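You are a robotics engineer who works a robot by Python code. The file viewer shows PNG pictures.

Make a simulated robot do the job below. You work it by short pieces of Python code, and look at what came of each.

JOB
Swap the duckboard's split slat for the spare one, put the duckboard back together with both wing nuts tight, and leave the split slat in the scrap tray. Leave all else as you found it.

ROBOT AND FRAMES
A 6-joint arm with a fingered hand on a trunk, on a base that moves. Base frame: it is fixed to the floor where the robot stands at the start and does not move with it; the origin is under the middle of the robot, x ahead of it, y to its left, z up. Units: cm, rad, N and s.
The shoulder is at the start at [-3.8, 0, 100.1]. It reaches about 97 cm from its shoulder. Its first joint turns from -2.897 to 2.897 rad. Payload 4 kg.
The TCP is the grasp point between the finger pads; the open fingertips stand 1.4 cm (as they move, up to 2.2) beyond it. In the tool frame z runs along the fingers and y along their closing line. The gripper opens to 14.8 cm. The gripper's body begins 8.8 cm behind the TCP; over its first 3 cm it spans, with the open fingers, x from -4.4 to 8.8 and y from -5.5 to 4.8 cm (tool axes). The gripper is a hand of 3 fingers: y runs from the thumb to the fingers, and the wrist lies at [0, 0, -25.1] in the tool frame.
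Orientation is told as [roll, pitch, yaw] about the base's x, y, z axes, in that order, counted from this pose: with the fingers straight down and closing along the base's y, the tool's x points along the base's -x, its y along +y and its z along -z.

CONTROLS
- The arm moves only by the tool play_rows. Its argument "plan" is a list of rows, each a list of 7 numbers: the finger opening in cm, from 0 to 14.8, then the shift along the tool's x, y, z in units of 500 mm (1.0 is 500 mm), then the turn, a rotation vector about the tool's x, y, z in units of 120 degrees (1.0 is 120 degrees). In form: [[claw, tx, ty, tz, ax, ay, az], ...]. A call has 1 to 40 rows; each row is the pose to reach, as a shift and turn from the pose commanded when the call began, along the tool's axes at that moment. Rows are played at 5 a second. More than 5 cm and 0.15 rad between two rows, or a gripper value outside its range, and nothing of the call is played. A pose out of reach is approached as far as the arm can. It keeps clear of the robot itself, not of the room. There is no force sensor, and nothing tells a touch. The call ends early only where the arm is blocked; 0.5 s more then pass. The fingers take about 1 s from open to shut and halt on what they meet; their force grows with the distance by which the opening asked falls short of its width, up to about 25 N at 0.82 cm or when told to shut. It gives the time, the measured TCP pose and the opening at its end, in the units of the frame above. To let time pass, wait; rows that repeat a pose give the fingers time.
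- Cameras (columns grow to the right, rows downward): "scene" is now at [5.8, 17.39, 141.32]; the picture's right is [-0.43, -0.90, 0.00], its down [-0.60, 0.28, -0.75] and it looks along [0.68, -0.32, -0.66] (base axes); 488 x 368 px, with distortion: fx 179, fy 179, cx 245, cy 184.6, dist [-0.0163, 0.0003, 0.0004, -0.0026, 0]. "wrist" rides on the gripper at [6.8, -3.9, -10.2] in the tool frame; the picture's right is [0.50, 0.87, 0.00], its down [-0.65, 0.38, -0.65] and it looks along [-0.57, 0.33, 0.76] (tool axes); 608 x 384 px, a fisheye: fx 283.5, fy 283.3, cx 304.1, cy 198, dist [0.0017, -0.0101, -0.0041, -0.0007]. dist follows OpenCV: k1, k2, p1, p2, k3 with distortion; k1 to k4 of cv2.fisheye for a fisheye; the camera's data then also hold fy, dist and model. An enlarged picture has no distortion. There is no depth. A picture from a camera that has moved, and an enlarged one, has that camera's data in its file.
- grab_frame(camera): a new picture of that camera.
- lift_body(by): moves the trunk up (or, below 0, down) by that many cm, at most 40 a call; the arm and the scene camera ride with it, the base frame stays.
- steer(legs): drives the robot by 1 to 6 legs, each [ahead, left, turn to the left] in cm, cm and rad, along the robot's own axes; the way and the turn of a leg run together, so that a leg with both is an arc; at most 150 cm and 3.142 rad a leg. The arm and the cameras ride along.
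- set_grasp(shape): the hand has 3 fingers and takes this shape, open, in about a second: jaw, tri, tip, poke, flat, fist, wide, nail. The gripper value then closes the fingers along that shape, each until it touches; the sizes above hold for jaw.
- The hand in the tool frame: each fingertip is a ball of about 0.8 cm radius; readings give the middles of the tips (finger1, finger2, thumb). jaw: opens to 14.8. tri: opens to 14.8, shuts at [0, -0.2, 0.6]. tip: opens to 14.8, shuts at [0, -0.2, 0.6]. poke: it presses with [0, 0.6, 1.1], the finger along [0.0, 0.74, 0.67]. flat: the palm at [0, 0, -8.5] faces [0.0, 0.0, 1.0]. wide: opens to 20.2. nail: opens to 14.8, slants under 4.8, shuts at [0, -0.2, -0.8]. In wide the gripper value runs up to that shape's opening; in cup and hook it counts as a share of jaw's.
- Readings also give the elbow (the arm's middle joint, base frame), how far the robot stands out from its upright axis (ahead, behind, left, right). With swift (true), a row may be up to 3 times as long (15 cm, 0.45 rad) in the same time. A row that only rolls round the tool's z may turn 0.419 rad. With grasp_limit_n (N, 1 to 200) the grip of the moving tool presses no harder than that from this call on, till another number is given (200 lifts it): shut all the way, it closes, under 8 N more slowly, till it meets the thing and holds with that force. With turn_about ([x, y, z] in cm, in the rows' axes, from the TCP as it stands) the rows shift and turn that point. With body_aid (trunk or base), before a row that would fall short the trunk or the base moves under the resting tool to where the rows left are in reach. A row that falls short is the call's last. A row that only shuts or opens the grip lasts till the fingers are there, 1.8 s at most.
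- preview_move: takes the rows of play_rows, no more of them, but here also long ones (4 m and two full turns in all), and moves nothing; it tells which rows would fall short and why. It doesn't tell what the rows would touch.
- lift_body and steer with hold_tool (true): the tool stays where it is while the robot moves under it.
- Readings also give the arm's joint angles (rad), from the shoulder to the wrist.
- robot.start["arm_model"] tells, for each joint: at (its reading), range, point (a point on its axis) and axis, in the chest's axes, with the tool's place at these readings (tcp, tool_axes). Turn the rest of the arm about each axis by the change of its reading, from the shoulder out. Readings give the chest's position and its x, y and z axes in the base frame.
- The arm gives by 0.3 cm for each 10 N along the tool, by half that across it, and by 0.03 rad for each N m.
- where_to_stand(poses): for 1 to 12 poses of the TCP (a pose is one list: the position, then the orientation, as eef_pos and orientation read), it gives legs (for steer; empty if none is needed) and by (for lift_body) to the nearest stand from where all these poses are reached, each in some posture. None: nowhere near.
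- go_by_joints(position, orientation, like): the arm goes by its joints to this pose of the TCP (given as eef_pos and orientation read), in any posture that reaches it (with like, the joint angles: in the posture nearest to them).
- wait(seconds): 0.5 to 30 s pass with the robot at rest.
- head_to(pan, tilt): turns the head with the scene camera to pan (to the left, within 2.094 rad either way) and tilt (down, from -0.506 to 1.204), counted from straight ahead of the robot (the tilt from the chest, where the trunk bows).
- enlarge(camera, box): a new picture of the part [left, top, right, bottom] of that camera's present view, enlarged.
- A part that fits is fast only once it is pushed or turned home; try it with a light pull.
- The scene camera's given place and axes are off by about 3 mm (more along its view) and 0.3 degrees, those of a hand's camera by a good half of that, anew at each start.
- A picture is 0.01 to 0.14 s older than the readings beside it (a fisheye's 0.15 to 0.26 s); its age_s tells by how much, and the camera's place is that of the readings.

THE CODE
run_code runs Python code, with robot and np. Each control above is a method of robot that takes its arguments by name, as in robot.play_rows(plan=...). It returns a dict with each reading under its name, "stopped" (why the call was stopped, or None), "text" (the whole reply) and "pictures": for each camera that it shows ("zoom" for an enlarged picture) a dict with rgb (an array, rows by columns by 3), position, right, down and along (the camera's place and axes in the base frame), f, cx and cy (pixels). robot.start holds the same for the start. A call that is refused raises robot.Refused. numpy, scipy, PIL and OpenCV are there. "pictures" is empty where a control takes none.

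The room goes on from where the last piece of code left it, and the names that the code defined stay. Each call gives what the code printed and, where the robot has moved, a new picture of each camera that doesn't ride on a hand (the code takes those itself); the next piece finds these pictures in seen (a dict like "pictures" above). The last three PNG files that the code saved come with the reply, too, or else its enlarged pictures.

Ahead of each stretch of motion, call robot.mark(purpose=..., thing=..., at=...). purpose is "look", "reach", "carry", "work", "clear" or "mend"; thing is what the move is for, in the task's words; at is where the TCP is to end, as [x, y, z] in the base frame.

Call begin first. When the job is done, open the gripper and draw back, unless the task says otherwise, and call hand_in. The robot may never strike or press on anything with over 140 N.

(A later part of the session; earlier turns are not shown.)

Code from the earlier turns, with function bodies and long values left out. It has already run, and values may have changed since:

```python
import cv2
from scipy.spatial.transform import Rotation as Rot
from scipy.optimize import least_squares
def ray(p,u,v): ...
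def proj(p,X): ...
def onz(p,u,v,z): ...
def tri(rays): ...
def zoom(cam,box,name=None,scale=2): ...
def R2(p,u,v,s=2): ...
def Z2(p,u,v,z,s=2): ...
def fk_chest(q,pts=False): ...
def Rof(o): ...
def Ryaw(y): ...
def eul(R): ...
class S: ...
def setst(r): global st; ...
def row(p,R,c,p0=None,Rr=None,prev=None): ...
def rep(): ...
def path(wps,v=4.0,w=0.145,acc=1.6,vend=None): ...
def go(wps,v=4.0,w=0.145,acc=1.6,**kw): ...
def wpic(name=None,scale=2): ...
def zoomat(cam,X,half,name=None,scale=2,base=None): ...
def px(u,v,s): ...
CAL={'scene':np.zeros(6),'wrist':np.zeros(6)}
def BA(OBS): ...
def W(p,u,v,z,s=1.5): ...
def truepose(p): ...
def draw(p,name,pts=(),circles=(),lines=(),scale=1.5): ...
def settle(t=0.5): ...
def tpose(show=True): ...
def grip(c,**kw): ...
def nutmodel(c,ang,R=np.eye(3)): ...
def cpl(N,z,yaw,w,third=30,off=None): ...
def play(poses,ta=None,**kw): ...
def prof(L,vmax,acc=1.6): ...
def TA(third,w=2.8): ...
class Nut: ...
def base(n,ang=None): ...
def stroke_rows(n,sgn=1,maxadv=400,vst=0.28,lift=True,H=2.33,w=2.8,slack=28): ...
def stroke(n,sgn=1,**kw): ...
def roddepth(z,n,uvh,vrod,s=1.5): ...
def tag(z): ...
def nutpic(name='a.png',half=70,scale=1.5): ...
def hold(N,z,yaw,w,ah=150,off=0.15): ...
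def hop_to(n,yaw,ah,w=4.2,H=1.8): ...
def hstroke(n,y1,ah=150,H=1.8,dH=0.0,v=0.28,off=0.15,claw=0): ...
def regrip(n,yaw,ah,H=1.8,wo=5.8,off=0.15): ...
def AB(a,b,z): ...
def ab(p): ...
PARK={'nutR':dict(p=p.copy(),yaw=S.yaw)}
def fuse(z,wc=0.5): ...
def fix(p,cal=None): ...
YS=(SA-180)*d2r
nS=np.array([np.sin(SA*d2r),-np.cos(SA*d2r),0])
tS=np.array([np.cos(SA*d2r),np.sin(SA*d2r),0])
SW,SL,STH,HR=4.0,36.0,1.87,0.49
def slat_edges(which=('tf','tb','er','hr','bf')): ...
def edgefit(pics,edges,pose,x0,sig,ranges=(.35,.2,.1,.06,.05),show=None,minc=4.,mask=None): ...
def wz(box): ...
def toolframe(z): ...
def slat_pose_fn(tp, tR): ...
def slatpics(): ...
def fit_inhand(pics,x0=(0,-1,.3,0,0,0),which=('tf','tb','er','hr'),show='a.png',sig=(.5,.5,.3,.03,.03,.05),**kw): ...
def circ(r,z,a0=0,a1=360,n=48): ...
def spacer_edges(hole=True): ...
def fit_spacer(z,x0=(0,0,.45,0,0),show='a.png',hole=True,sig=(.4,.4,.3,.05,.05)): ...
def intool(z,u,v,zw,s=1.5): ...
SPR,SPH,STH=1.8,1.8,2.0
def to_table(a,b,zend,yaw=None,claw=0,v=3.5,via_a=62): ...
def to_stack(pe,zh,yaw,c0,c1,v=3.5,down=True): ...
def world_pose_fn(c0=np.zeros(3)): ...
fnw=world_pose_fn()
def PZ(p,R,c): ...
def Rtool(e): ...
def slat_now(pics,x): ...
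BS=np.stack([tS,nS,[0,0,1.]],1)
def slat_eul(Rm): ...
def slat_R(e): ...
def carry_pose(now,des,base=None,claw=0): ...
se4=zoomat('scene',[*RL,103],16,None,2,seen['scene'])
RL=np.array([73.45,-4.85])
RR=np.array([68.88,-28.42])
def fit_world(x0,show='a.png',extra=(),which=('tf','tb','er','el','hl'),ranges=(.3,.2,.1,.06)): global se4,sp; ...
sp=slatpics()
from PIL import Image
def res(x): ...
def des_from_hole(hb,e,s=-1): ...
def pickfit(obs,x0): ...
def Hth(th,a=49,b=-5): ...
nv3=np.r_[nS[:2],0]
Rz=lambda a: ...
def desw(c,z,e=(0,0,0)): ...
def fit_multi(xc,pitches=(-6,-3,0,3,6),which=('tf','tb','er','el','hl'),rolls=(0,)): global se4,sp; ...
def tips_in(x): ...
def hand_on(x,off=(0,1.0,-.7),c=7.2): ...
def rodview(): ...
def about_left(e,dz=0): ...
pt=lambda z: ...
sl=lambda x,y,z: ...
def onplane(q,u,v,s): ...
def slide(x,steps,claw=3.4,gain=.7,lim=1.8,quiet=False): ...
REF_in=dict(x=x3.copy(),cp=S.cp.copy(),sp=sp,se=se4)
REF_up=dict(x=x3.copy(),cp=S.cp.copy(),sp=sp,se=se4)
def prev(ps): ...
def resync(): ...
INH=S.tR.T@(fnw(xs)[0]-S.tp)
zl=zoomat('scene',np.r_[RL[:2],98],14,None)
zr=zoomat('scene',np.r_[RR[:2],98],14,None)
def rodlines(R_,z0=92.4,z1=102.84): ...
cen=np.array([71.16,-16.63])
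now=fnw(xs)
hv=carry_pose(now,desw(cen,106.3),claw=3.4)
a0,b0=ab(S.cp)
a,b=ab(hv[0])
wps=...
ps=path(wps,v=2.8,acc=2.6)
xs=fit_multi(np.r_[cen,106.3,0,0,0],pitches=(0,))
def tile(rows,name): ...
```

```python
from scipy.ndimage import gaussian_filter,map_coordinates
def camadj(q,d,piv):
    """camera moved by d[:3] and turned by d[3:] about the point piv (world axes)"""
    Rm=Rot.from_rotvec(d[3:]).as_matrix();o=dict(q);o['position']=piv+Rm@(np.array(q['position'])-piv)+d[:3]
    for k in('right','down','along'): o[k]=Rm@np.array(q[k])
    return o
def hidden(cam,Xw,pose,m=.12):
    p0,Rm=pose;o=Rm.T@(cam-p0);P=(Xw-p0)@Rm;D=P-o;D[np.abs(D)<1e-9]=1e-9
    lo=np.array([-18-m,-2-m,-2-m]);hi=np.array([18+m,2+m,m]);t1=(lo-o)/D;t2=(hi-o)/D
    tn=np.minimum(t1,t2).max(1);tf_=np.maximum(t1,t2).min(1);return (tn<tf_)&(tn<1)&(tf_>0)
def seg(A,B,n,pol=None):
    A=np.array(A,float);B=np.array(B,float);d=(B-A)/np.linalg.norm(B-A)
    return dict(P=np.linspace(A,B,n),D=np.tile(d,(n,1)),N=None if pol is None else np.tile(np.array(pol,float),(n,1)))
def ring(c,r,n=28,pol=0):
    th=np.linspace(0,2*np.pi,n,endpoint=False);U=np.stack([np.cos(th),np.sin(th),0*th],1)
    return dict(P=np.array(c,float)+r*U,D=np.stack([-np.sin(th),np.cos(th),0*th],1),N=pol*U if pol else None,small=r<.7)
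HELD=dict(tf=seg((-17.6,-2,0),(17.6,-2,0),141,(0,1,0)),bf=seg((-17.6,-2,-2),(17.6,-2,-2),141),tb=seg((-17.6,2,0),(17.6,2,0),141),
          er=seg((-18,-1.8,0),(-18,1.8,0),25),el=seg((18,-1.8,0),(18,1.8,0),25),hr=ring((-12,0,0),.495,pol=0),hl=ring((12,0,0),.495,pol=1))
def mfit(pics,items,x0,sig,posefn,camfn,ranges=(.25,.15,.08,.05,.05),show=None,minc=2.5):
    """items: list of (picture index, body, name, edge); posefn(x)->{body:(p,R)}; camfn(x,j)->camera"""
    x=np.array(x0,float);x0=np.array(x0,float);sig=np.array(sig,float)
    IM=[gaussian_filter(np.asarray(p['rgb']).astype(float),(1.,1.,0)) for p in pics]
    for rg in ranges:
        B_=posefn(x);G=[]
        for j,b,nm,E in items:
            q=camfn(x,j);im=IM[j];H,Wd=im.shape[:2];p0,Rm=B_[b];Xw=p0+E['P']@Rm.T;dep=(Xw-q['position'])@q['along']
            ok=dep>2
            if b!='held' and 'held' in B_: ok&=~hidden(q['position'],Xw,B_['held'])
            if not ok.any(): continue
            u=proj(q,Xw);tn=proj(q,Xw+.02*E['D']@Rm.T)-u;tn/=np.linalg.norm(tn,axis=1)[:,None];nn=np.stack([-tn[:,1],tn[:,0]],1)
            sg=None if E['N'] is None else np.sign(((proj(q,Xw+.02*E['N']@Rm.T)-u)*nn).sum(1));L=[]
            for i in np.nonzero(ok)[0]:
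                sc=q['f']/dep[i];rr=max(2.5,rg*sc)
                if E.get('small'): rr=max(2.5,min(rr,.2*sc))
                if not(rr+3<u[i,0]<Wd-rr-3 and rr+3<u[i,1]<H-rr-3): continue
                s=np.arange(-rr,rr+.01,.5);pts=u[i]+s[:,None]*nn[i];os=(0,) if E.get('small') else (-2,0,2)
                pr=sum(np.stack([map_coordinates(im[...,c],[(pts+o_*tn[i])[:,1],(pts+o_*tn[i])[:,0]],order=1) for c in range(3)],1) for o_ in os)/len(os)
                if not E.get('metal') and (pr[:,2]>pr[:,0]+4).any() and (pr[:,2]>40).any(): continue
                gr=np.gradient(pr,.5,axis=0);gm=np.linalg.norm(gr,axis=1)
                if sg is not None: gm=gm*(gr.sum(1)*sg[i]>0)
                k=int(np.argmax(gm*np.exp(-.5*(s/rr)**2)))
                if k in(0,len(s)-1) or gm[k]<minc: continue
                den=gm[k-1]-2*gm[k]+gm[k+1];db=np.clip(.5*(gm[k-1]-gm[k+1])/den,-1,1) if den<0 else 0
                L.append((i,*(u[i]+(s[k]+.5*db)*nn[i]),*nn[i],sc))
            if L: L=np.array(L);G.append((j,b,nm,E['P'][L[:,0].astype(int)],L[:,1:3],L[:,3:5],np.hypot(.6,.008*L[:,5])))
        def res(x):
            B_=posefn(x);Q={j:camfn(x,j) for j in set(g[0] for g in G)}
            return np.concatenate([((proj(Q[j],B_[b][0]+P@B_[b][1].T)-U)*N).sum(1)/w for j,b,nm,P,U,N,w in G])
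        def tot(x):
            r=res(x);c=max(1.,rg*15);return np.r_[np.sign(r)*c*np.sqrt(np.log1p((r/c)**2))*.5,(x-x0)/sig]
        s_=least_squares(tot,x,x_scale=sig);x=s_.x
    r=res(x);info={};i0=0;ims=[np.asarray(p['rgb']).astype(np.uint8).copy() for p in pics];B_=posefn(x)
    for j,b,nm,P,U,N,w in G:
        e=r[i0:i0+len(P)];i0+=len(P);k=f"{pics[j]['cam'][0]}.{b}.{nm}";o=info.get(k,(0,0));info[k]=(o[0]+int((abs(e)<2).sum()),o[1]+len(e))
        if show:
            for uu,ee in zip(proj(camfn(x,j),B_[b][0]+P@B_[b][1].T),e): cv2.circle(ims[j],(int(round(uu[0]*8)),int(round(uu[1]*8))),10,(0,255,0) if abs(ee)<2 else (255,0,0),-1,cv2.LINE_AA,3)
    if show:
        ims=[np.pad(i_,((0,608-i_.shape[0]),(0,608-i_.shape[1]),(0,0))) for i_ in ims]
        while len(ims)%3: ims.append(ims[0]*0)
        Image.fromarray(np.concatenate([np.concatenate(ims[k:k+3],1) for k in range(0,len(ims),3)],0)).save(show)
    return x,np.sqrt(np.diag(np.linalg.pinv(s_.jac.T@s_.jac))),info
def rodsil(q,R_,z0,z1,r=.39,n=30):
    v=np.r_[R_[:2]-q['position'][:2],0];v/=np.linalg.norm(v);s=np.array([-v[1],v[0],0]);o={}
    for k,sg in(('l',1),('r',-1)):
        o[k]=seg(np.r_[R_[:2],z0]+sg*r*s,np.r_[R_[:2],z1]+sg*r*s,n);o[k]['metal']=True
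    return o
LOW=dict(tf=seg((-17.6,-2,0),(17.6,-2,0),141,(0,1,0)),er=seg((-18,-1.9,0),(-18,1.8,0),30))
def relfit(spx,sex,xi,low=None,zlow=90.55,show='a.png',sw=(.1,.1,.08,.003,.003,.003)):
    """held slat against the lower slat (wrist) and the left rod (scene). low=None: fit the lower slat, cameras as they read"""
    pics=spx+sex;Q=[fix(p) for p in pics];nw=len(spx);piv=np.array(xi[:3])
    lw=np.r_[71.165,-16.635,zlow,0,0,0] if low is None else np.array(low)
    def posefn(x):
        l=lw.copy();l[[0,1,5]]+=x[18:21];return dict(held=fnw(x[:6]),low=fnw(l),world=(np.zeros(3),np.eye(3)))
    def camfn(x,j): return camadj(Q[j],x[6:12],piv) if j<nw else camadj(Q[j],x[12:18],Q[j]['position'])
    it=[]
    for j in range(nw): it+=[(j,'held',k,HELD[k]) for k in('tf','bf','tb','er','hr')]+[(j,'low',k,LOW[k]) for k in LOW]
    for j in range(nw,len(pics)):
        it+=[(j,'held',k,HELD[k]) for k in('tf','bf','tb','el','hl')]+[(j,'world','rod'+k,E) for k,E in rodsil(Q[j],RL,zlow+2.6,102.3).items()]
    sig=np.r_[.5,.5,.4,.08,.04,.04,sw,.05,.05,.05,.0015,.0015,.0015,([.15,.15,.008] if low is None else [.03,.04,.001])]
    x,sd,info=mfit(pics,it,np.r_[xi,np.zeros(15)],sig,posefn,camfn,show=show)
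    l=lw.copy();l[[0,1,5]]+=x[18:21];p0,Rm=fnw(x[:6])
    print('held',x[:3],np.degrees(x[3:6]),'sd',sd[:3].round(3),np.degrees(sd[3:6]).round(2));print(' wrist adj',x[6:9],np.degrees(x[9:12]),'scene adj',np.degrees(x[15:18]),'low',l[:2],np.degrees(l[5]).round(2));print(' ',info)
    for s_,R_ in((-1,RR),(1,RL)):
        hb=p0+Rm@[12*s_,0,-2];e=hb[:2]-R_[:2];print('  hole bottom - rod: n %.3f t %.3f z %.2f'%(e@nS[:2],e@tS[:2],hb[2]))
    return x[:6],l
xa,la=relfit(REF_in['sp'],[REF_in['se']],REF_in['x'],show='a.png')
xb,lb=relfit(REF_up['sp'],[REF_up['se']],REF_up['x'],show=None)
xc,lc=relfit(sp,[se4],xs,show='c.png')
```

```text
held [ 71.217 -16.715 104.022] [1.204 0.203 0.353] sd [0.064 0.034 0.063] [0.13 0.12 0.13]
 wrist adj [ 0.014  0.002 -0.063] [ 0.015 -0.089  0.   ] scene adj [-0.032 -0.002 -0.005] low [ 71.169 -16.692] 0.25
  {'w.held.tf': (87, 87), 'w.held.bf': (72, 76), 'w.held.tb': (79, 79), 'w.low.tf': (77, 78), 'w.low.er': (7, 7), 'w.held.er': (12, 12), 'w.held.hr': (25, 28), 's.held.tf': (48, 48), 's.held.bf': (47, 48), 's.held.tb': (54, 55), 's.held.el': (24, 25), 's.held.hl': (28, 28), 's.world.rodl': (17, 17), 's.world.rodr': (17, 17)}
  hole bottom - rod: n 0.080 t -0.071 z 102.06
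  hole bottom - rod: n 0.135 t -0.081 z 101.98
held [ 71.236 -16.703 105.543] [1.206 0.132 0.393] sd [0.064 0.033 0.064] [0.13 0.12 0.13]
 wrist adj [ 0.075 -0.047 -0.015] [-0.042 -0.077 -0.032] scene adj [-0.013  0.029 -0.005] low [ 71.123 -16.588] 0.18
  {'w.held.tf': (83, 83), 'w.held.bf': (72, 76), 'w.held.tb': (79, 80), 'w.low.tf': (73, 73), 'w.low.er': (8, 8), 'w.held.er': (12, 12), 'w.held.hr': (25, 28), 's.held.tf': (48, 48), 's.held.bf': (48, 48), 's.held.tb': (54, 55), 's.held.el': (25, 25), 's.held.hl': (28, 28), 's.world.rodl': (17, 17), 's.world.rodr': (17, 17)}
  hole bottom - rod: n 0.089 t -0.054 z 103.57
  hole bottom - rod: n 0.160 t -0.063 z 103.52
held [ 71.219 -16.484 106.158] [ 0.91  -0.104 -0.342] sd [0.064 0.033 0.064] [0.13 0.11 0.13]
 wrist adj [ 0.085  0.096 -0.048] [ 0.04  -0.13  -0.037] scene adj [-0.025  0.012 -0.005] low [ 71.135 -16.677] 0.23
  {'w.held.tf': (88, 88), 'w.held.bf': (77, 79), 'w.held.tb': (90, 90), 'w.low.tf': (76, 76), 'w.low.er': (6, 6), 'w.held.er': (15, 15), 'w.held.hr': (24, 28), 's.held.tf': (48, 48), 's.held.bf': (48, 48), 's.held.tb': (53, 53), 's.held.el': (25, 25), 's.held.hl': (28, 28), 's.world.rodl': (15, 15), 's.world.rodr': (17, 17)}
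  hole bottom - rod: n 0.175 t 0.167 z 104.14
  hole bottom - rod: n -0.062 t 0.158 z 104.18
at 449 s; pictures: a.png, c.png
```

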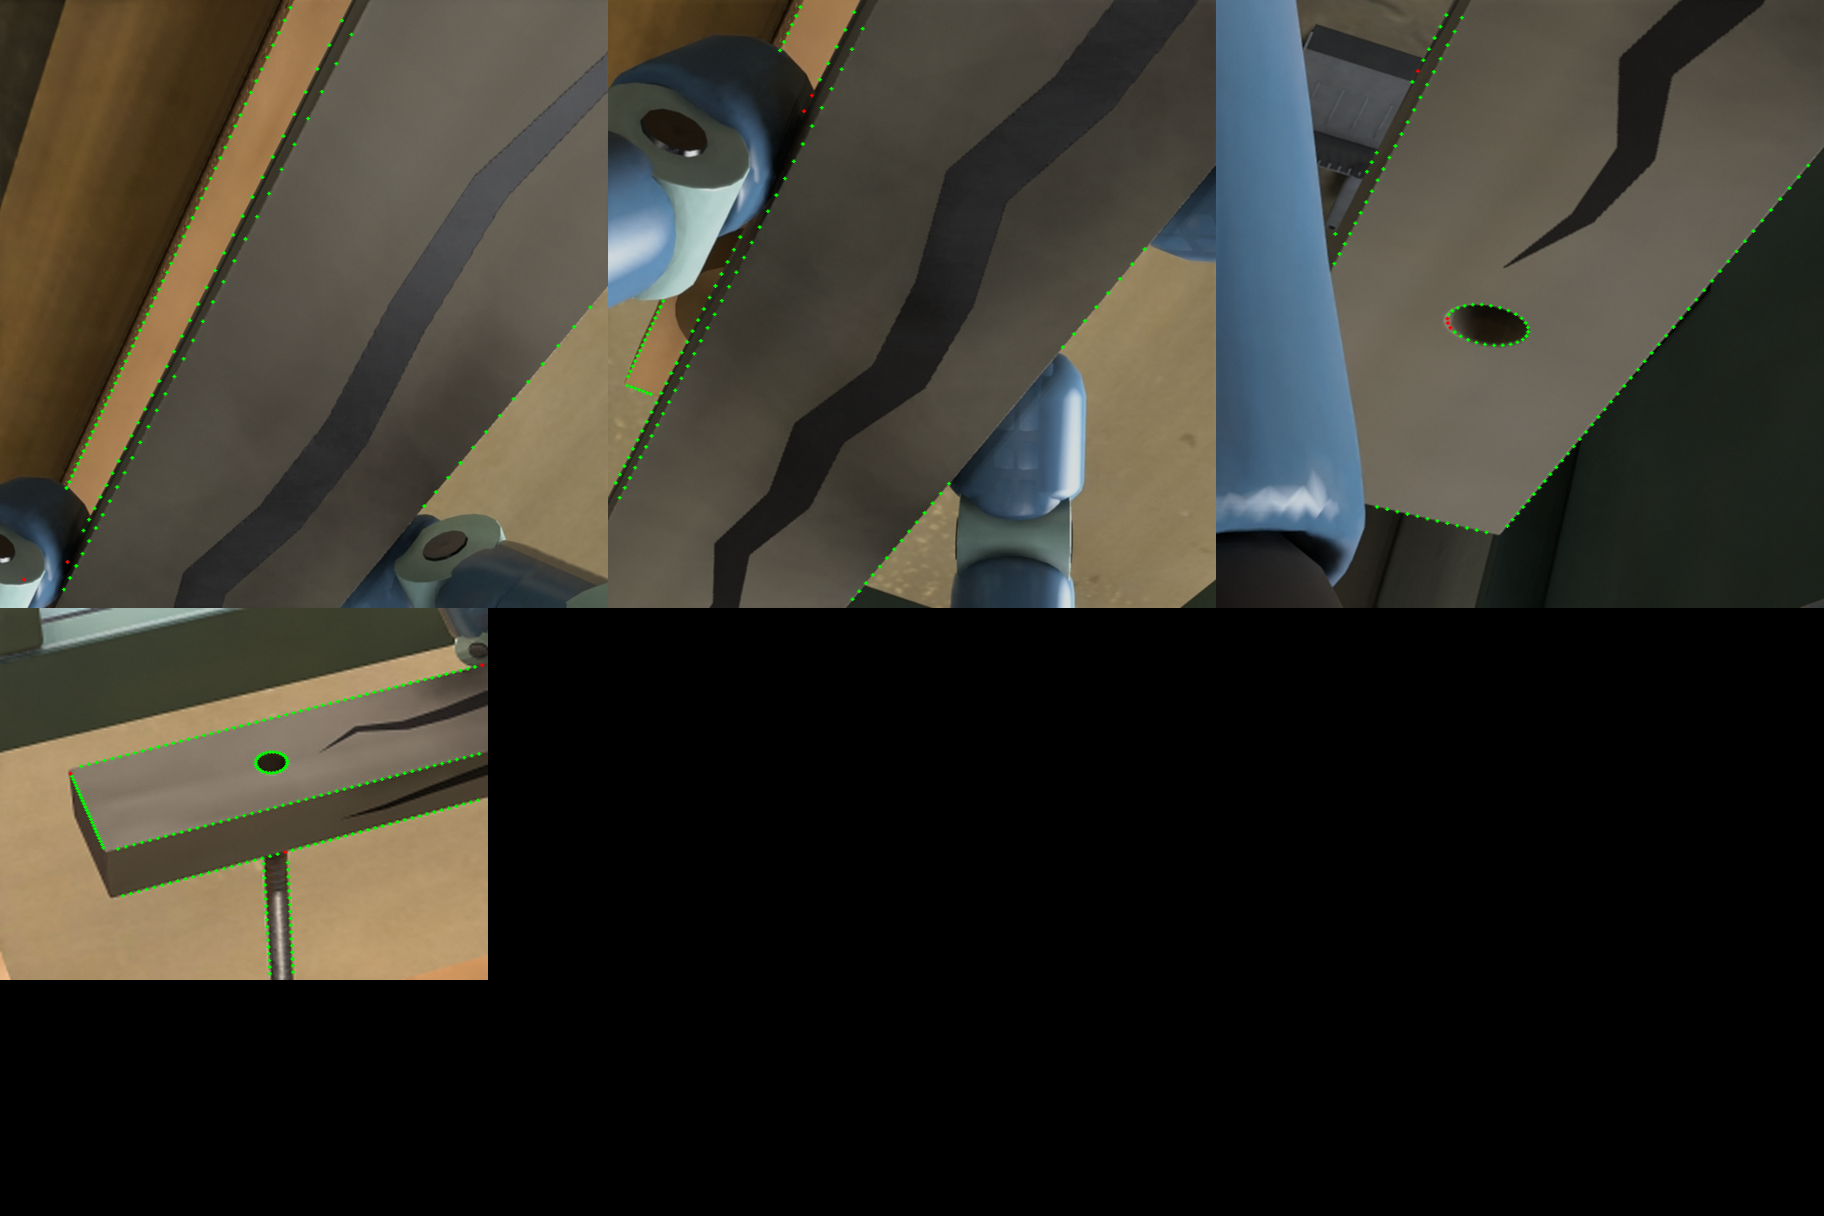

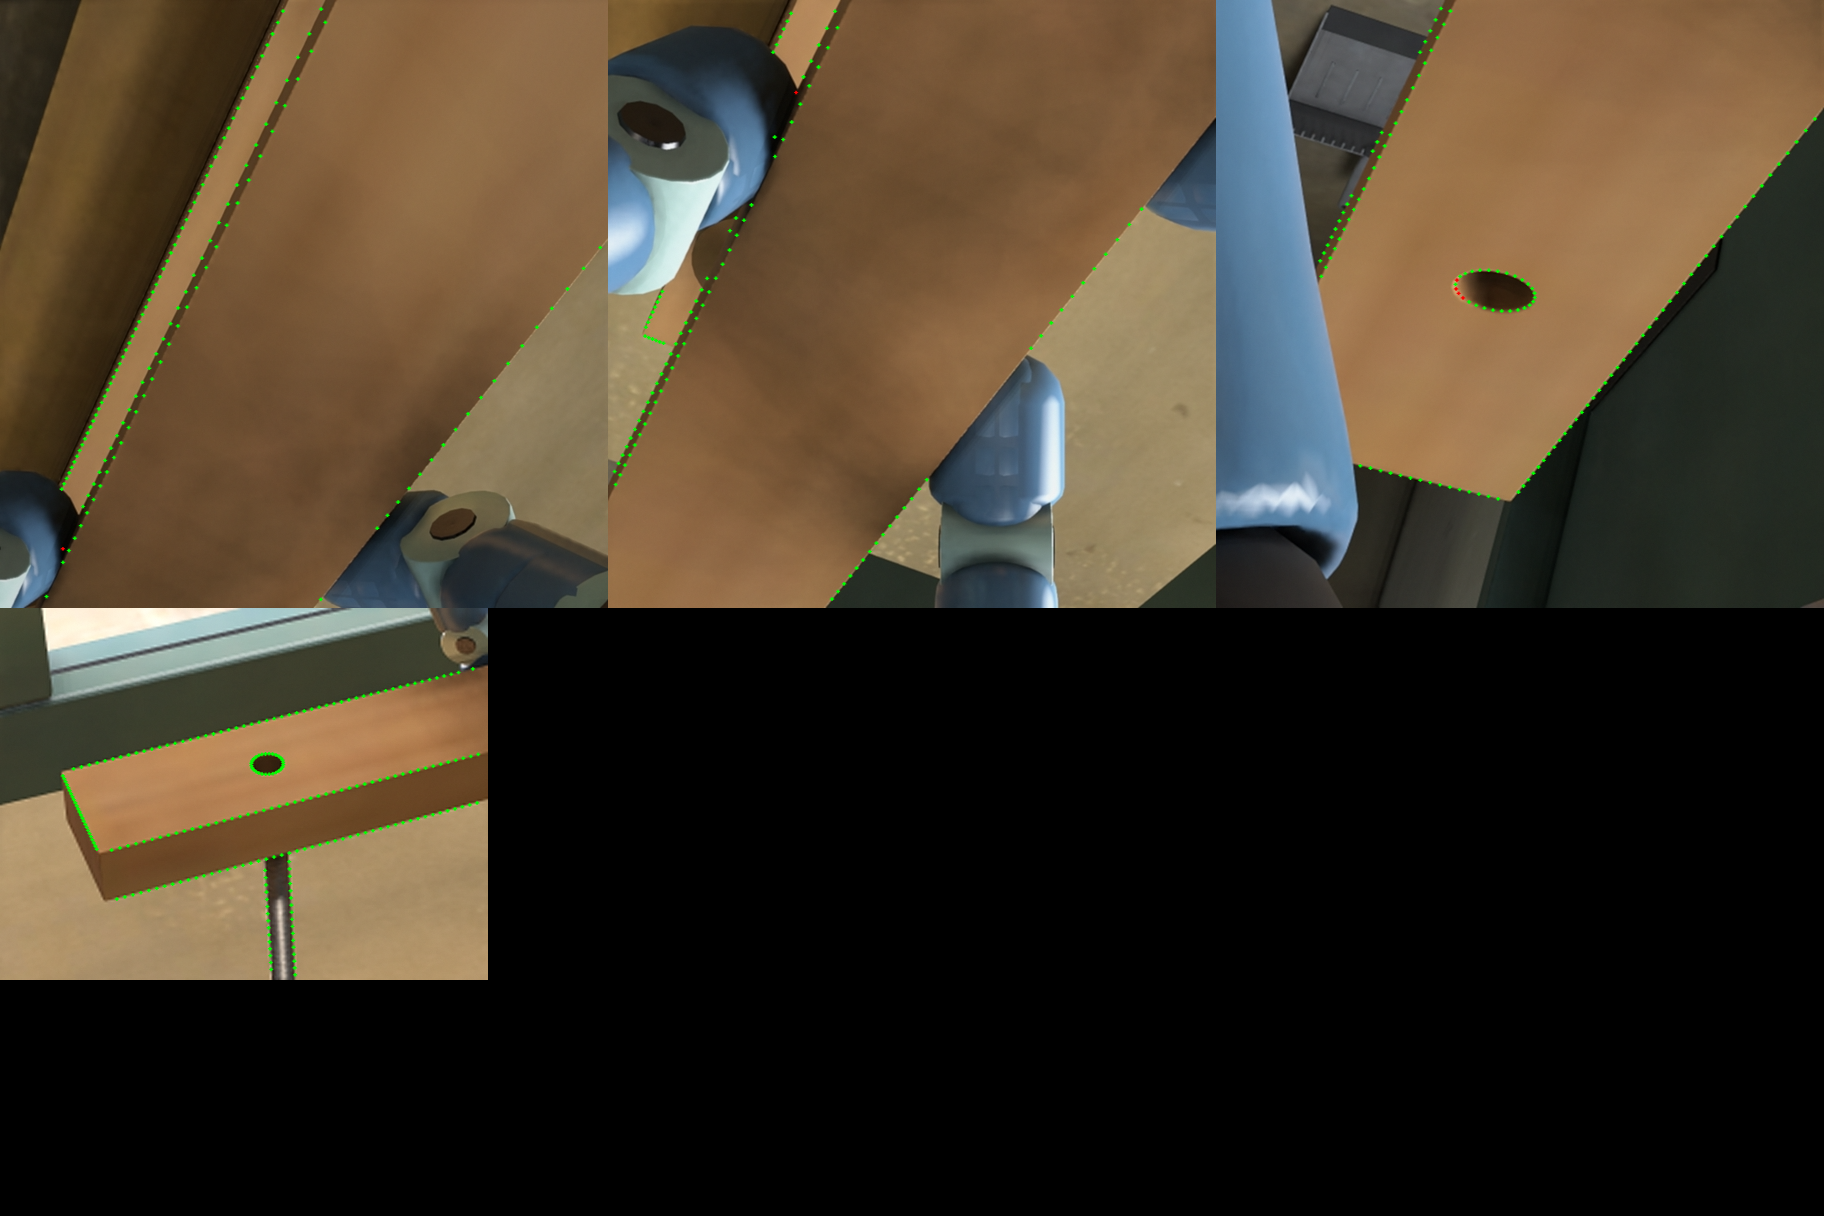

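```python
LOW4=np.r_[71.142,-16.652,90.55,0,0,np.radians(.22)]
TGT=np.r_[(RR[:2]+RL[:2])/2+.05*nS[:2]-.03*tS[:2]]
def meas(xi,low=None,zlow=90.55,show=None):
    global sp,se4
    sp=slatpics();se4=zoomat('scene',fnw(xi)[0]+fnw(xi)[1]@[13.5,0,-1.5],17,'b.png',2)
    return relfit(sp,[se4],xi,low=low,zlow=zlow,show=show)
xc,_=relfit(sp,[se4],xs,low=LOW4,show=None)
yrod=np.arctan2((RL-RR)[:2]@nS[:2],(RL-RR)[:2]@tS[:2]);print('rod line yaw',np.degrees(yrod))
def aim(x,ztop,claw=3.4,e=(0,0,None),c=None):
    d=desw(TGT if c is None else c,ztop,(e[0],e[1],np.degrees(yrod) if e[2] is None else e[2]));return carry_pose(fnw(x),d,claw=claw)
def lerp(A,B,f): return (A[0]+(B[0]-A[0])*f,A[1]+(B[1]-A[1])*f,B[2],tuple(np.array(A[3])+(np.array(B[3])-np.array(A[3]))*f))
cur=lambda:(S.cp.copy(),S.yaw,S.claw,tuple(S.tilt))
g=aim(xc,105.2);print(g);A=cur()
play([lerp(A,g,f) for f in (.4,.85,1)]);rep();settle()
xc,_=meas(np.r_[TGT,105.2,0,0,yrod],LOW4)
```

```text
held [ 71.22  -16.484 106.149] [ 0.913 -0.118 -0.346] sd [0.035 0.021 0.051] [0.12 0.09 0.06]
 wrist adj [ 0.087  0.098 -0.057] [ 0.052 -0.134 -0.033] scene adj [-0.021  0.013 -0.008] low [ 71.14  -16.657] 0.22
  {'w.held.tf': (88, 88), 'w.held.bf': (76, 79), 'w.held.tb': (90, 90), 'w.low.tf': (76, 76), 'w.low.er': (6, 6), 'w.held.er': (15, 15), 'w.held.hr': (24, 28), 's.held.tf': (48, 48), 's.held.bf': (48, 48), 's.held.tb': (53, 53), 's.held.el': (25, 25), 's.held.hl': (28, 28), 's.world.rodl': (15, 15), 's.world.rodr': (17, 17)}
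  hole bottom - rod: n 0.177 t 0.168 z 104.12
  hole bottom - rod: n -0.062 t 0.159 z 104.17
rod line yaw 0.22295742417506567
(array([ 72.222, -16.97 , 104.809]), np.float64(-1.76762059619253), 3.4, (np.float64(-6.397871938124133e-05), np.float64(0.023540325494608716)))
t=450.4 cmd [ 72.222 -16.97  104.809] yaw -101.3 | err [ 0.138  0.31  -0.209] rot [ 0.003 -0.003 -0.001] | w 5.02 tips [[2.49, 1.38, 0.5], [-2.39, 1.4, 0.5], [0.03, -3.58, 0.63]] q [0.257, 0.803, 0.0, 0.944, 0.021, 1.318, -0.185]
held [ 71.254 -16.651 105.213] [ 0.113 -0.079  0.212] sd [0.034 0.021 0.051] [0.12 0.09 0.06]
 wrist adj [ 0.102  0.043 -0.057] [ 0.015 -0.177 -0.082] scene adj [-0.014  0.028 -0.008] low [ 71.137 -16.656] 0.22
  {'w.held.tf': (88, 88), 'w.held.bf': (82, 85), 'w.held.tb': (90, 90), 'w.low.tf': (85, 85), 'w.low.er': (3, 3), 'w.held.er': (15, 15), 'w.held.hr': (25, 28), 's.held.tf': (48, 48), 's.held.bf': (48, 48), 's.held.tb': (53, 53), 's.held.el': (25, 25), 's.held.hl': (28, 28), 's.world.rodl': (21, 21), 's.world.rodr': (21, 21)}
  hole bottom - rod: n 0.097 t 0.008 z 103.20
  hole bottom - rod: n 0.092 t -0.001 z 103.23
at 451 s; pictures: scene, b.png
```

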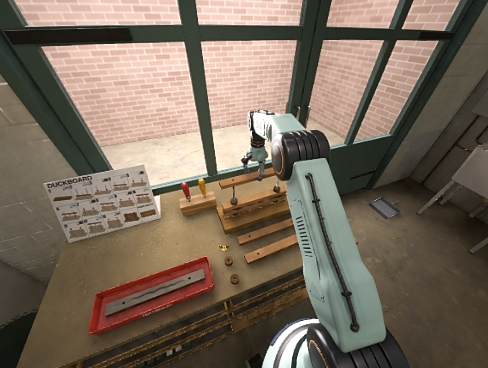

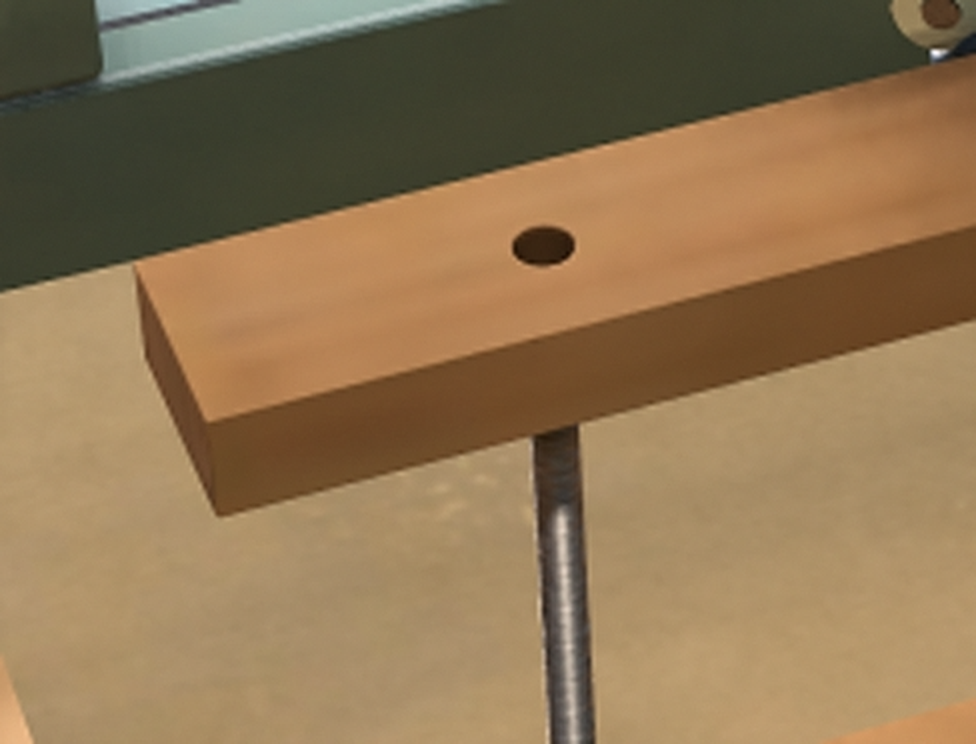

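```python
robot.mark(purpose='carry',thing='spare slat',at=[72.2,-17.0,93.95])
g=aim(xc,104.4);A=cur()
play([lerp(A,g,.25)[:1]+(g[1],3.4,g[3]),(np.r_[g[0][:2],(A[0][2]*.35+g[0][2]*.65)],g[1],3.4,g[3]),g]);rep();settle()
xc,_=meas(np.r_[TGT,104.4,0,0,yrod],LOW4)
```

```text
t=451.8 cmd [ 72.176 -16.994 103.995] yaw -101.3 | err [ 0.124  0.064 -0.125] rot [-0.002  0.     0.001] | w 5.02 tips [[2.49, 1.38, 0.5], [-2.39, 1.4, 0.5], [0.03, -3.58, 0.63]] q [0.253, 0.812, 0.0, 0.953, 0.012, 1.302, -0.182]
held [ 71.262 -16.72  104.411] [-0.118  0.275  0.234] sd [0.034 0.021 0.051] [0.12 0.09 0.06]
 wrist adj [ 0.087  0.008 -0.045] [-0.013 -0.11  -0.051] scene adj [-0.018  0.015 -0.006] low [ 71.139 -16.652] 0.22
  {'w.held.tf': (89, 89), 'w.held.bf': (83, 90), 'w.held.tb': (90, 90), 'w.low.tf': (83, 84), 'w.low.er': (3, 3), 'w.held.er': (15, 15), 'w.held.hr': (24, 28), 's.held.tf': (48, 48), 's.held.bf': (48, 48), 's.held.tb': (53, 53), 's.held.el': (25, 25), 's.held.hl': (28, 28), 's.world.rodl': (21, 21), 's.world.rodr': (22, 22)}
  hole bottom - rod: n 0.105 t -0.071 z 102.47
  hole bottom - rod: n 0.110 t -0.080 z 102.35
at 452 s; pictures: scene, b.png
```

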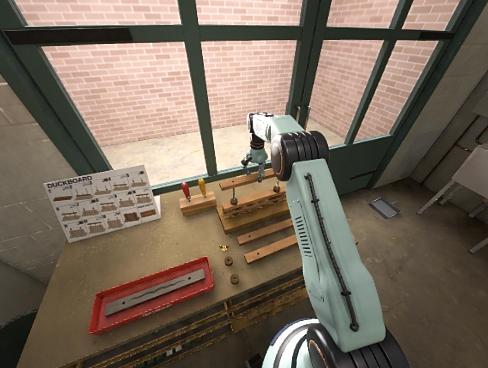

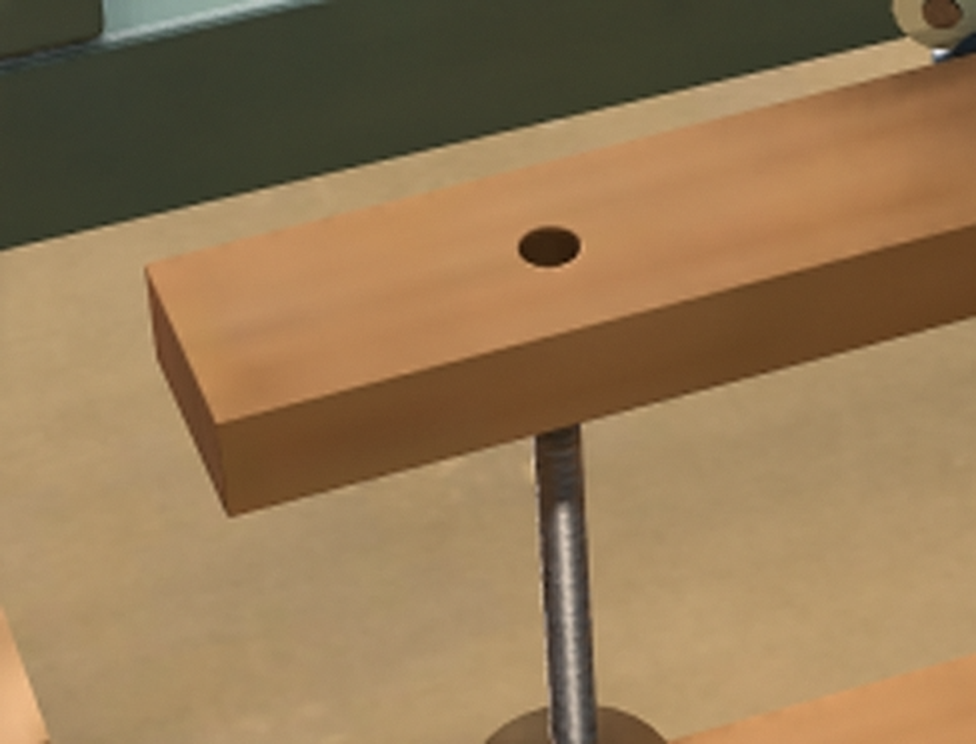

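```python
def slide2(x,zs,low,zlow,claw=3.4,lim=1.5,gain=.6):
    for zt_ in zs:
        p0,Rm=fnw(x);mid=p0+Rm@[0,0,-1];dz=zt_-x[2]
        d=np.r_[np.clip((TGT-mid[:2])*gain,-.1,.1),0];pc=S.cp.copy();n=max(2,int(np.ceil(abs(dz)/.6))+1);tl=tuple(S.tilt)
        fs=np.linspace(0,1,n+1)[1:];fs=.5*fs+.25*(1-np.cos(np.pi*fs))
        play([(pc+d*min(1,2*f)+[0,0,dz*f],S.yaw,claw,tl) for f in fs]);settle();rep()
        x0=x.copy();x0[:3]+=S.cp-pc
        x,_=meas(x0,low,zlow)
        if abs(np.degrees(x[4]))>lim or abs(x[2]-x0[2])>.3 or abs(np.degrees(x[3]))>3: print('HALT');break
    return x
xc=slide2(xc,(103.4,101.9,100.0),LOW4,90.55)
```

```text
t=453.9 cmd [ 72.145 -16.964 102.984] yaw -101.3 | err [ 0.155  0.134 -0.124] rot [-0.003 -0.    -0.   ] | w 5.02 tips [[2.49, 1.38, 0.5], [-2.39, 1.4, 0.5], [0.03, -3.58, 0.63]] q [0.253, 0.813, 0.0, 0.977, 0.012, 1.276, -0.182]
held [ 71.151 -16.718 103.4  ] [-0.065  0.402  0.244] sd [0.033 0.021 0.051] [0.12 0.09 0.06]
 wrist adj [ 0.065  0.017 -0.032] [-0.049 -0.14  -0.048] scene adj [-0.017  0.02  -0.01 ] low [ 71.14 -16.65] 0.22
  {'w.held.tf': (87, 87), 'w.held.bf': (86, 90), 'w.held.tb': (91, 91), 'w.low.tf': (82, 84), 'w.low.er': (2, 2), 'w.held.er': (15, 15), 'w.held.hr': (25, 28), 's.held.tf': (49, 49), 's.held.bf': (49, 49), 's.held.tb': (54, 54), 's.held.el': (24, 25), 's.held.hl': (28, 28), 's.world.rodl': (18, 19), 's.world.rodr': (20, 20)}
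  hole bottom - rod: n -0.005 t -0.094 z 101.48
  hole bottom - rod: n 0.003 t -0.103 z 101.32
t=455.4 cmd [ 72.182 -16.933 101.484] yaw -101.3 | err [ 0.158  0.233 -0.114] rot [-0.003 -0.    -0.   ] | w 5.02 tips [[2.49, 1.38, 0.5], [-2.39, 1.4, 0.5], [0.03, -3.58, 0.63]] q [0.251, 0.829, 0.0, 0.99, 0.012, 1.246, -0.18]
held [ 71.271 -16.646 101.894] [-0.045  0.298  0.183] sd [0.032 0.021 0.05 ] [0.12 0.1  0.06]
 wrist adj [ 0.079  0.148 -0.014] [-0.061 -0.087 -0.113] scene adj [-0.009  0.023 -0.013] low [ 71.145 -16.65 ] 0.22
  {'w.held.tf': (88, 88), 'w.held.bf': (83, 88), 'w.held.tb': (90, 90), 'w.low.tf': (80, 82), 'w.low.er': (2, 2), 'w.held.er': (15, 15), 'w.held.hr': (18, 25), 's.held.tf': (50, 50), 's.held.bf': (50, 50), 's.held.tb': (52, 52), 's.held.el': (25, 25), 's.held.hl': (18, 21), 's.world.rodl': (14, 16), 's.world.rodr': (16, 17)}
  hole bottom - rod: n 0.113 t 0.003 z 99.96
  hole bottom - rod: n 0.097 t -0.006 z 99.83
t=457.2 cmd [ 72.145 -16.946  99.59 ] yaw -101.3 | err [ 0.105  0.216 -0.04 ] rot [-0.003 -0.    -0.   ] | w 5.02 tips [[2.49, 1.38, 0.5], [-2.39, 1.4, 0.5], [0.03, -3.58, 0.63]] q [0.251, 0.845, 0.0, 1.016, 0.012, 1.206, -0.18]
held [ 71.261 -16.726 100.046] [-0.048  0.293  0.129] sd [0.03  0.02  0.071] [0.13 0.12 0.07]
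 wrist adj [ 0.13   0.009 -0.053] [-0.044 -0.117  0.038] scene adj [-0.04   0.003 -0.009] low [ 71.135 -16.65 ] 0.23
  {'w.held.tf': (87, 87), 'w.held.bf': (83, 90), 'w.held.tb': (90, 90), 'w.low.tf': (62, 62), 'w.held.er': (11, 15), 'w.held.hr': (21, 24), 's.held.tf': (50, 50), 's.held.bf': (50, 50), 's.held.tb': (52, 54), 's.held.el': (25, 25), 's.held.hl': (19, 20), 's.world.rodl': (14, 15), 's.world.rodr': (16, 16)}
  hole bottom - rod: n 0.129 t -0.077 z 98.11
  hole bottom - rod: n 0.089 t -0.086 z 97.98
at 457 s; pictures: scene, b.png
```

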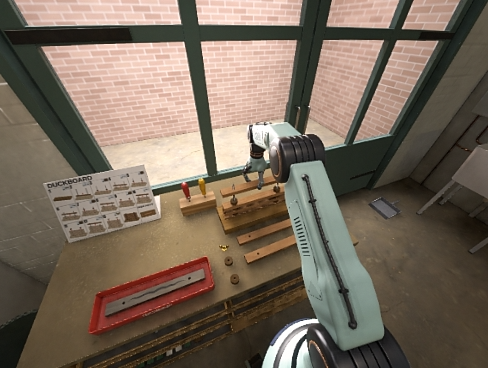

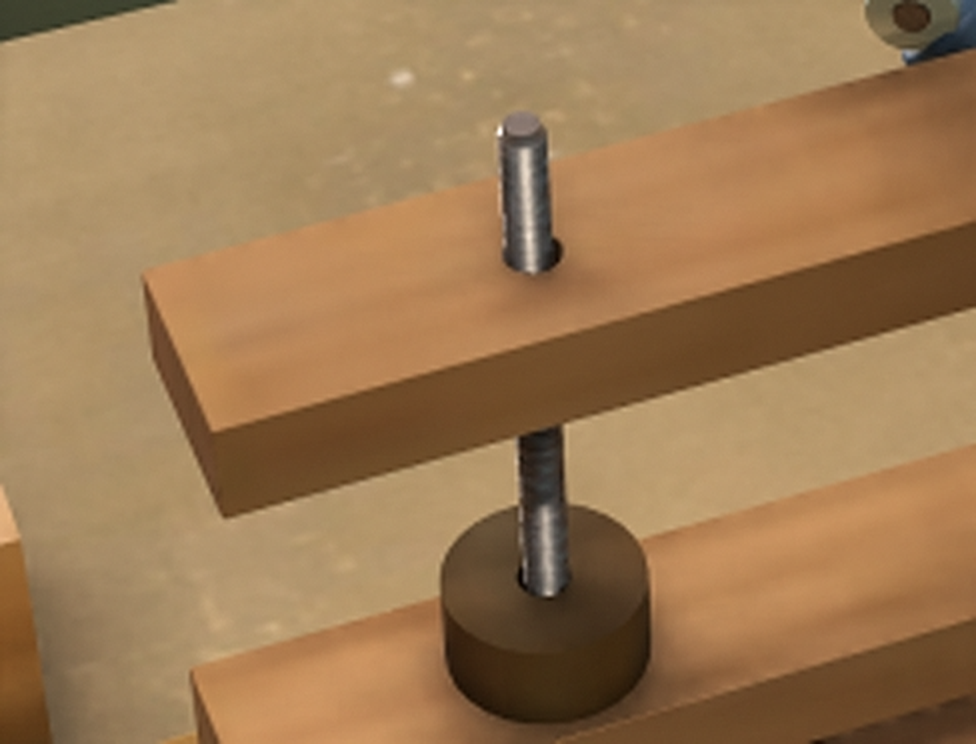

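```python
TGT=np.r_[(RR[:2]+RL[:2])/2+.05*nS[:2]]
xc=slide2(xc,(97.3,94.3),LOW4,90.55)
pw=wpic('d.png')
```

```text
t=459.4 cmd [ 72.118 -16.895  96.844] yaw -101.3 | err [-0.058  0.075  0.006] rot [-0.003 -0.    -0.   ] | w 5.02 tips [[2.49, 1.38, 0.5], [-2.39, 1.4, 0.5], [0.03, -3.58, 0.63]] q [0.25, 0.873, 0.0, 1.045, 0.012, 1.148, -0.18]
held [ 71.293 -16.697  97.187] [2.624 0.328 0.166] sd [0.031 0.02  0.048] [0.18 0.11 0.06]
 wrist adj [0.256 0.275 0.009] [ 0.089  0.249 -0.066] scene adj [-0.047 -0.049 -0.007] low [ 71.133 -16.648] 0.23
  {'w.held.tf': (88, 88), 'w.held.bf': (104, 104), 'w.held.tb': (92, 93), 'w.low.tf': (62, 63), 'w.held.er': (9, 11), 'w.held.hr': (16, 23), 'w.low.er': (1, 1), 's.held.tf': (40, 50), 's.held.bf': (50, 50), 's.held.tb': (3, 54), 's.held.el': (25, 25), 's.held.hl': (19, 22), 's.world.rodl': (16, 17), 's.world.rodr': (16, 17)}
  hole bottom - rod: n 0.241 t -0.044 z 95.26
  hole bottom - rod: n 0.217 t -0.054 z 95.12
t=461.4 cmd [ 72.045 -16.854  93.957] yaw -101.3 | err [ 0.145  0.194 -0.117] rot [-0.003 -0.    -0.   ] | w 5.02 tips [[2.49, 1.38, 0.5], [-2.39, 1.4, 0.5], [0.03, -3.58, 0.63]] q [0.248, 0.908, 0.0, 1.063, 0.012, 1.096, -0.178]
held [ 71.306 -16.666  94.298] [2.572 0.149 0.132] sd [0.028 0.019 0.072] [0.18 0.13 0.06]
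 wrist adj [0.345 0.198 0.005] [0.087 0.257 0.005] scene adj [-0.038 -0.03  -0.012] low [ 71.125 -16.646] 0.23
  {'w.held.tf': (88, 88), 'w.held.bf': (106, 106), 'w.held.tb': (94, 95), 'w.low.tf': (59, 59), 'w.held.er': (5, 8), 'w.held.hr': (15, 25), 's.held.tf': (50, 50), 's.held.bf': (51, 51), 's.held.tb': (0, 54), 's.held.el': (25, 25), 's.held.hl': (16, 21), 's.world.rodl': (19, 19), 's.world.rodr': (17, 18)}
  hole bottom - rod: n 0.253 t -0.005 z 92.33
  hole bottom - rod: n 0.215 t -0.014 z 92.27
at 461 s; pictures: scene, b.png, d.png
```

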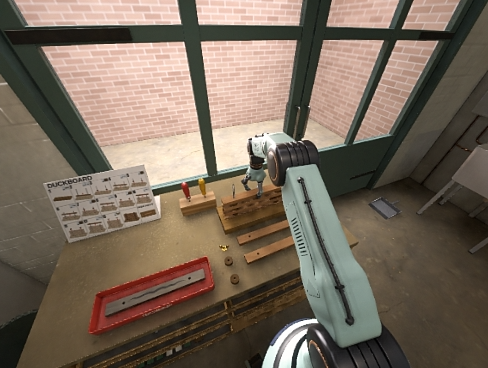

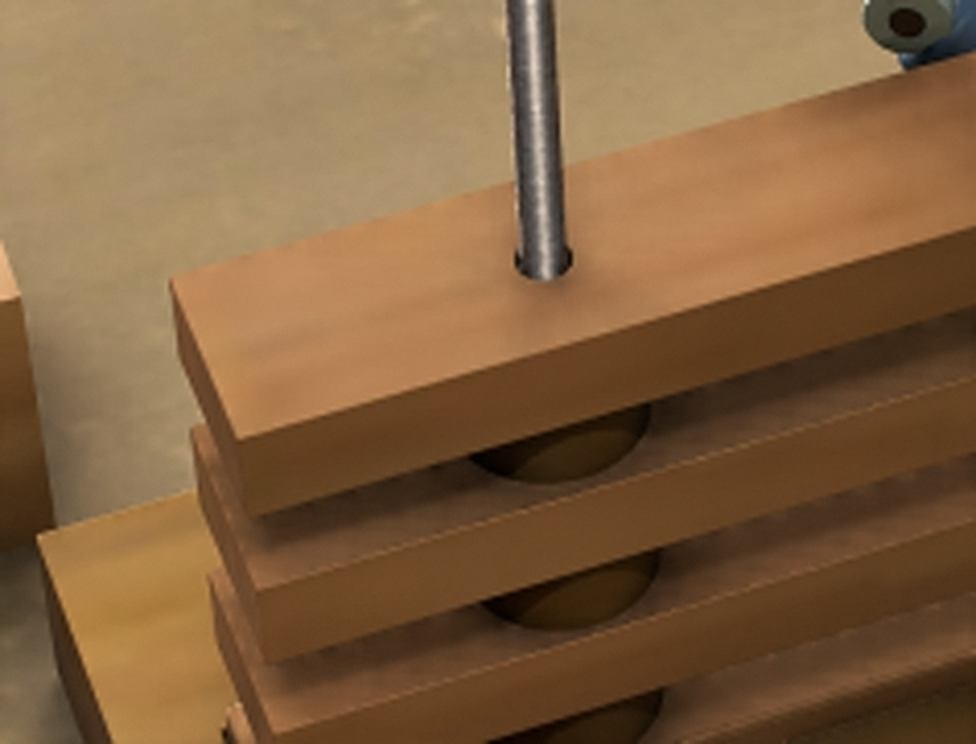

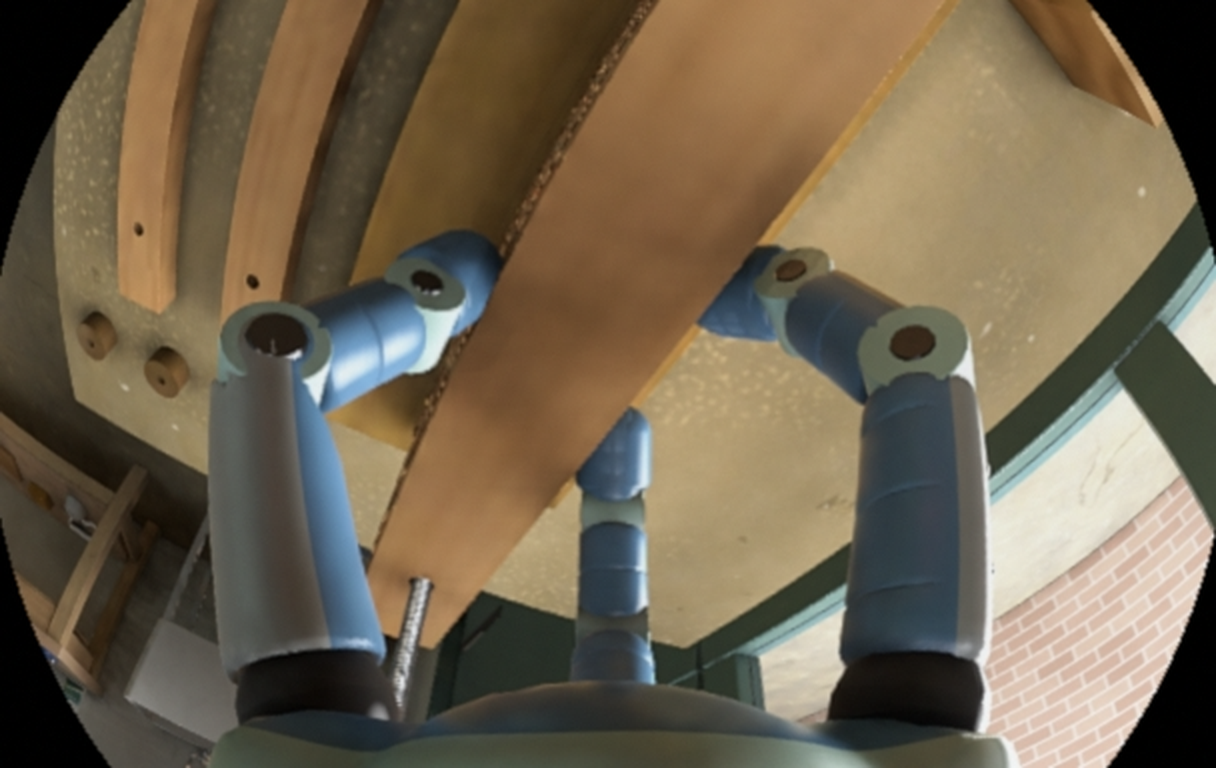

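```python
robot.mark(purpose='clear',thing='spare slat',at=[72.0,-16.9,99])
tl=tuple(S.tilt)
play([(S.cp,S.yaw,6.8,tl)]);rep()
S.cp=S.cp+np.array([.14,.15,0])     # bias of my book-keeping after the base move
def pick_path(pt,yaw,c1=5.4,zup=4.5,v=3.6):
    a0,b0=ab(S.cp);a,b=ab(pt);y0=S.yaw;c0=S.claw;tl=tuple(S.tilt)
    wps=[(S.cp+[0,0,zup],y0,c0,tl),(AB(a0-8,b0+.12*(b-b0),S.cp[2]+zup+1),y0+.2*(yaw-y0),c0),(AB(a+.3*(a0-a),b0+.75*(b-b0),93),y0+.8*(yaw-y0),c1),(np.r_[pt[:2],pt[2]+4],yaw,c1),(pt,yaw,c1)]
    return path(wps,v=v,acc=2.0)
pt=np.r_[PARK['sp2L']['hb'][:2],79.56]
robot.mark(purpose='reach',thing='left spacer',at=[float(v) for v in pt.round(1)])
ps=pick_path(pt,YS);prev(ps)
play(ps,grasp_limit_n=4);rep();settle()
z=wz([215,70,395,250]);x,hb=fit_spacer(z,x0=(0,0,.3,0,0))
za=zoomat('scene',AB(73.1,-2.8,93),44,'c.png',scale=2)
```

```text
t=462.4 cmd [ 72.045 -16.854  93.957] yaw -101.3 | err [ 0.145  0.194 -0.117] rot [-0.003 -0.    -0.   ] | w 6.77 tips [[3.57, 2.02, 0.64], [-3.55, 2.12, 0.61], [0.01, -4.19, 0.62]] q [0.248, 0.908, 0.0, 1.061, 0.012, 1.098, -0.178]
every row is in reach
fingertips at the last pose, as now bent (base frame): [[48.7, 14.5, 78.9], [47.3, 7.4, 78.9], [41.8, 12.1, 78.9]]
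t=466.4 cmd [46.05 11.36 79.56] yaw -100.8 | err [-0.13  0.01  0.02] rot [-0.001 -0.001 -0.001] | w 5.43 tips [[3.12, 1.82, 0.58], [-3.01, 1.73, 0.61], [0.05, -3.6, 0.63]] q [-0.239, 0.689, 0.0, 2.302, -0.422, 0.058, 0.726]
spacer in hand [-0.003  0.12   0.249] deg [-0.018  0.163] sd [0.005 0.004 0.009] [0.157 0.129] {'top': (72, 72), 'bot': (24, 26), 'h': (22, 24)} bottom [46.085 11.348 78.022] in tool [-0.008  0.12   1.551]
at 467 s; pictures: scene, a.png, c.png
```

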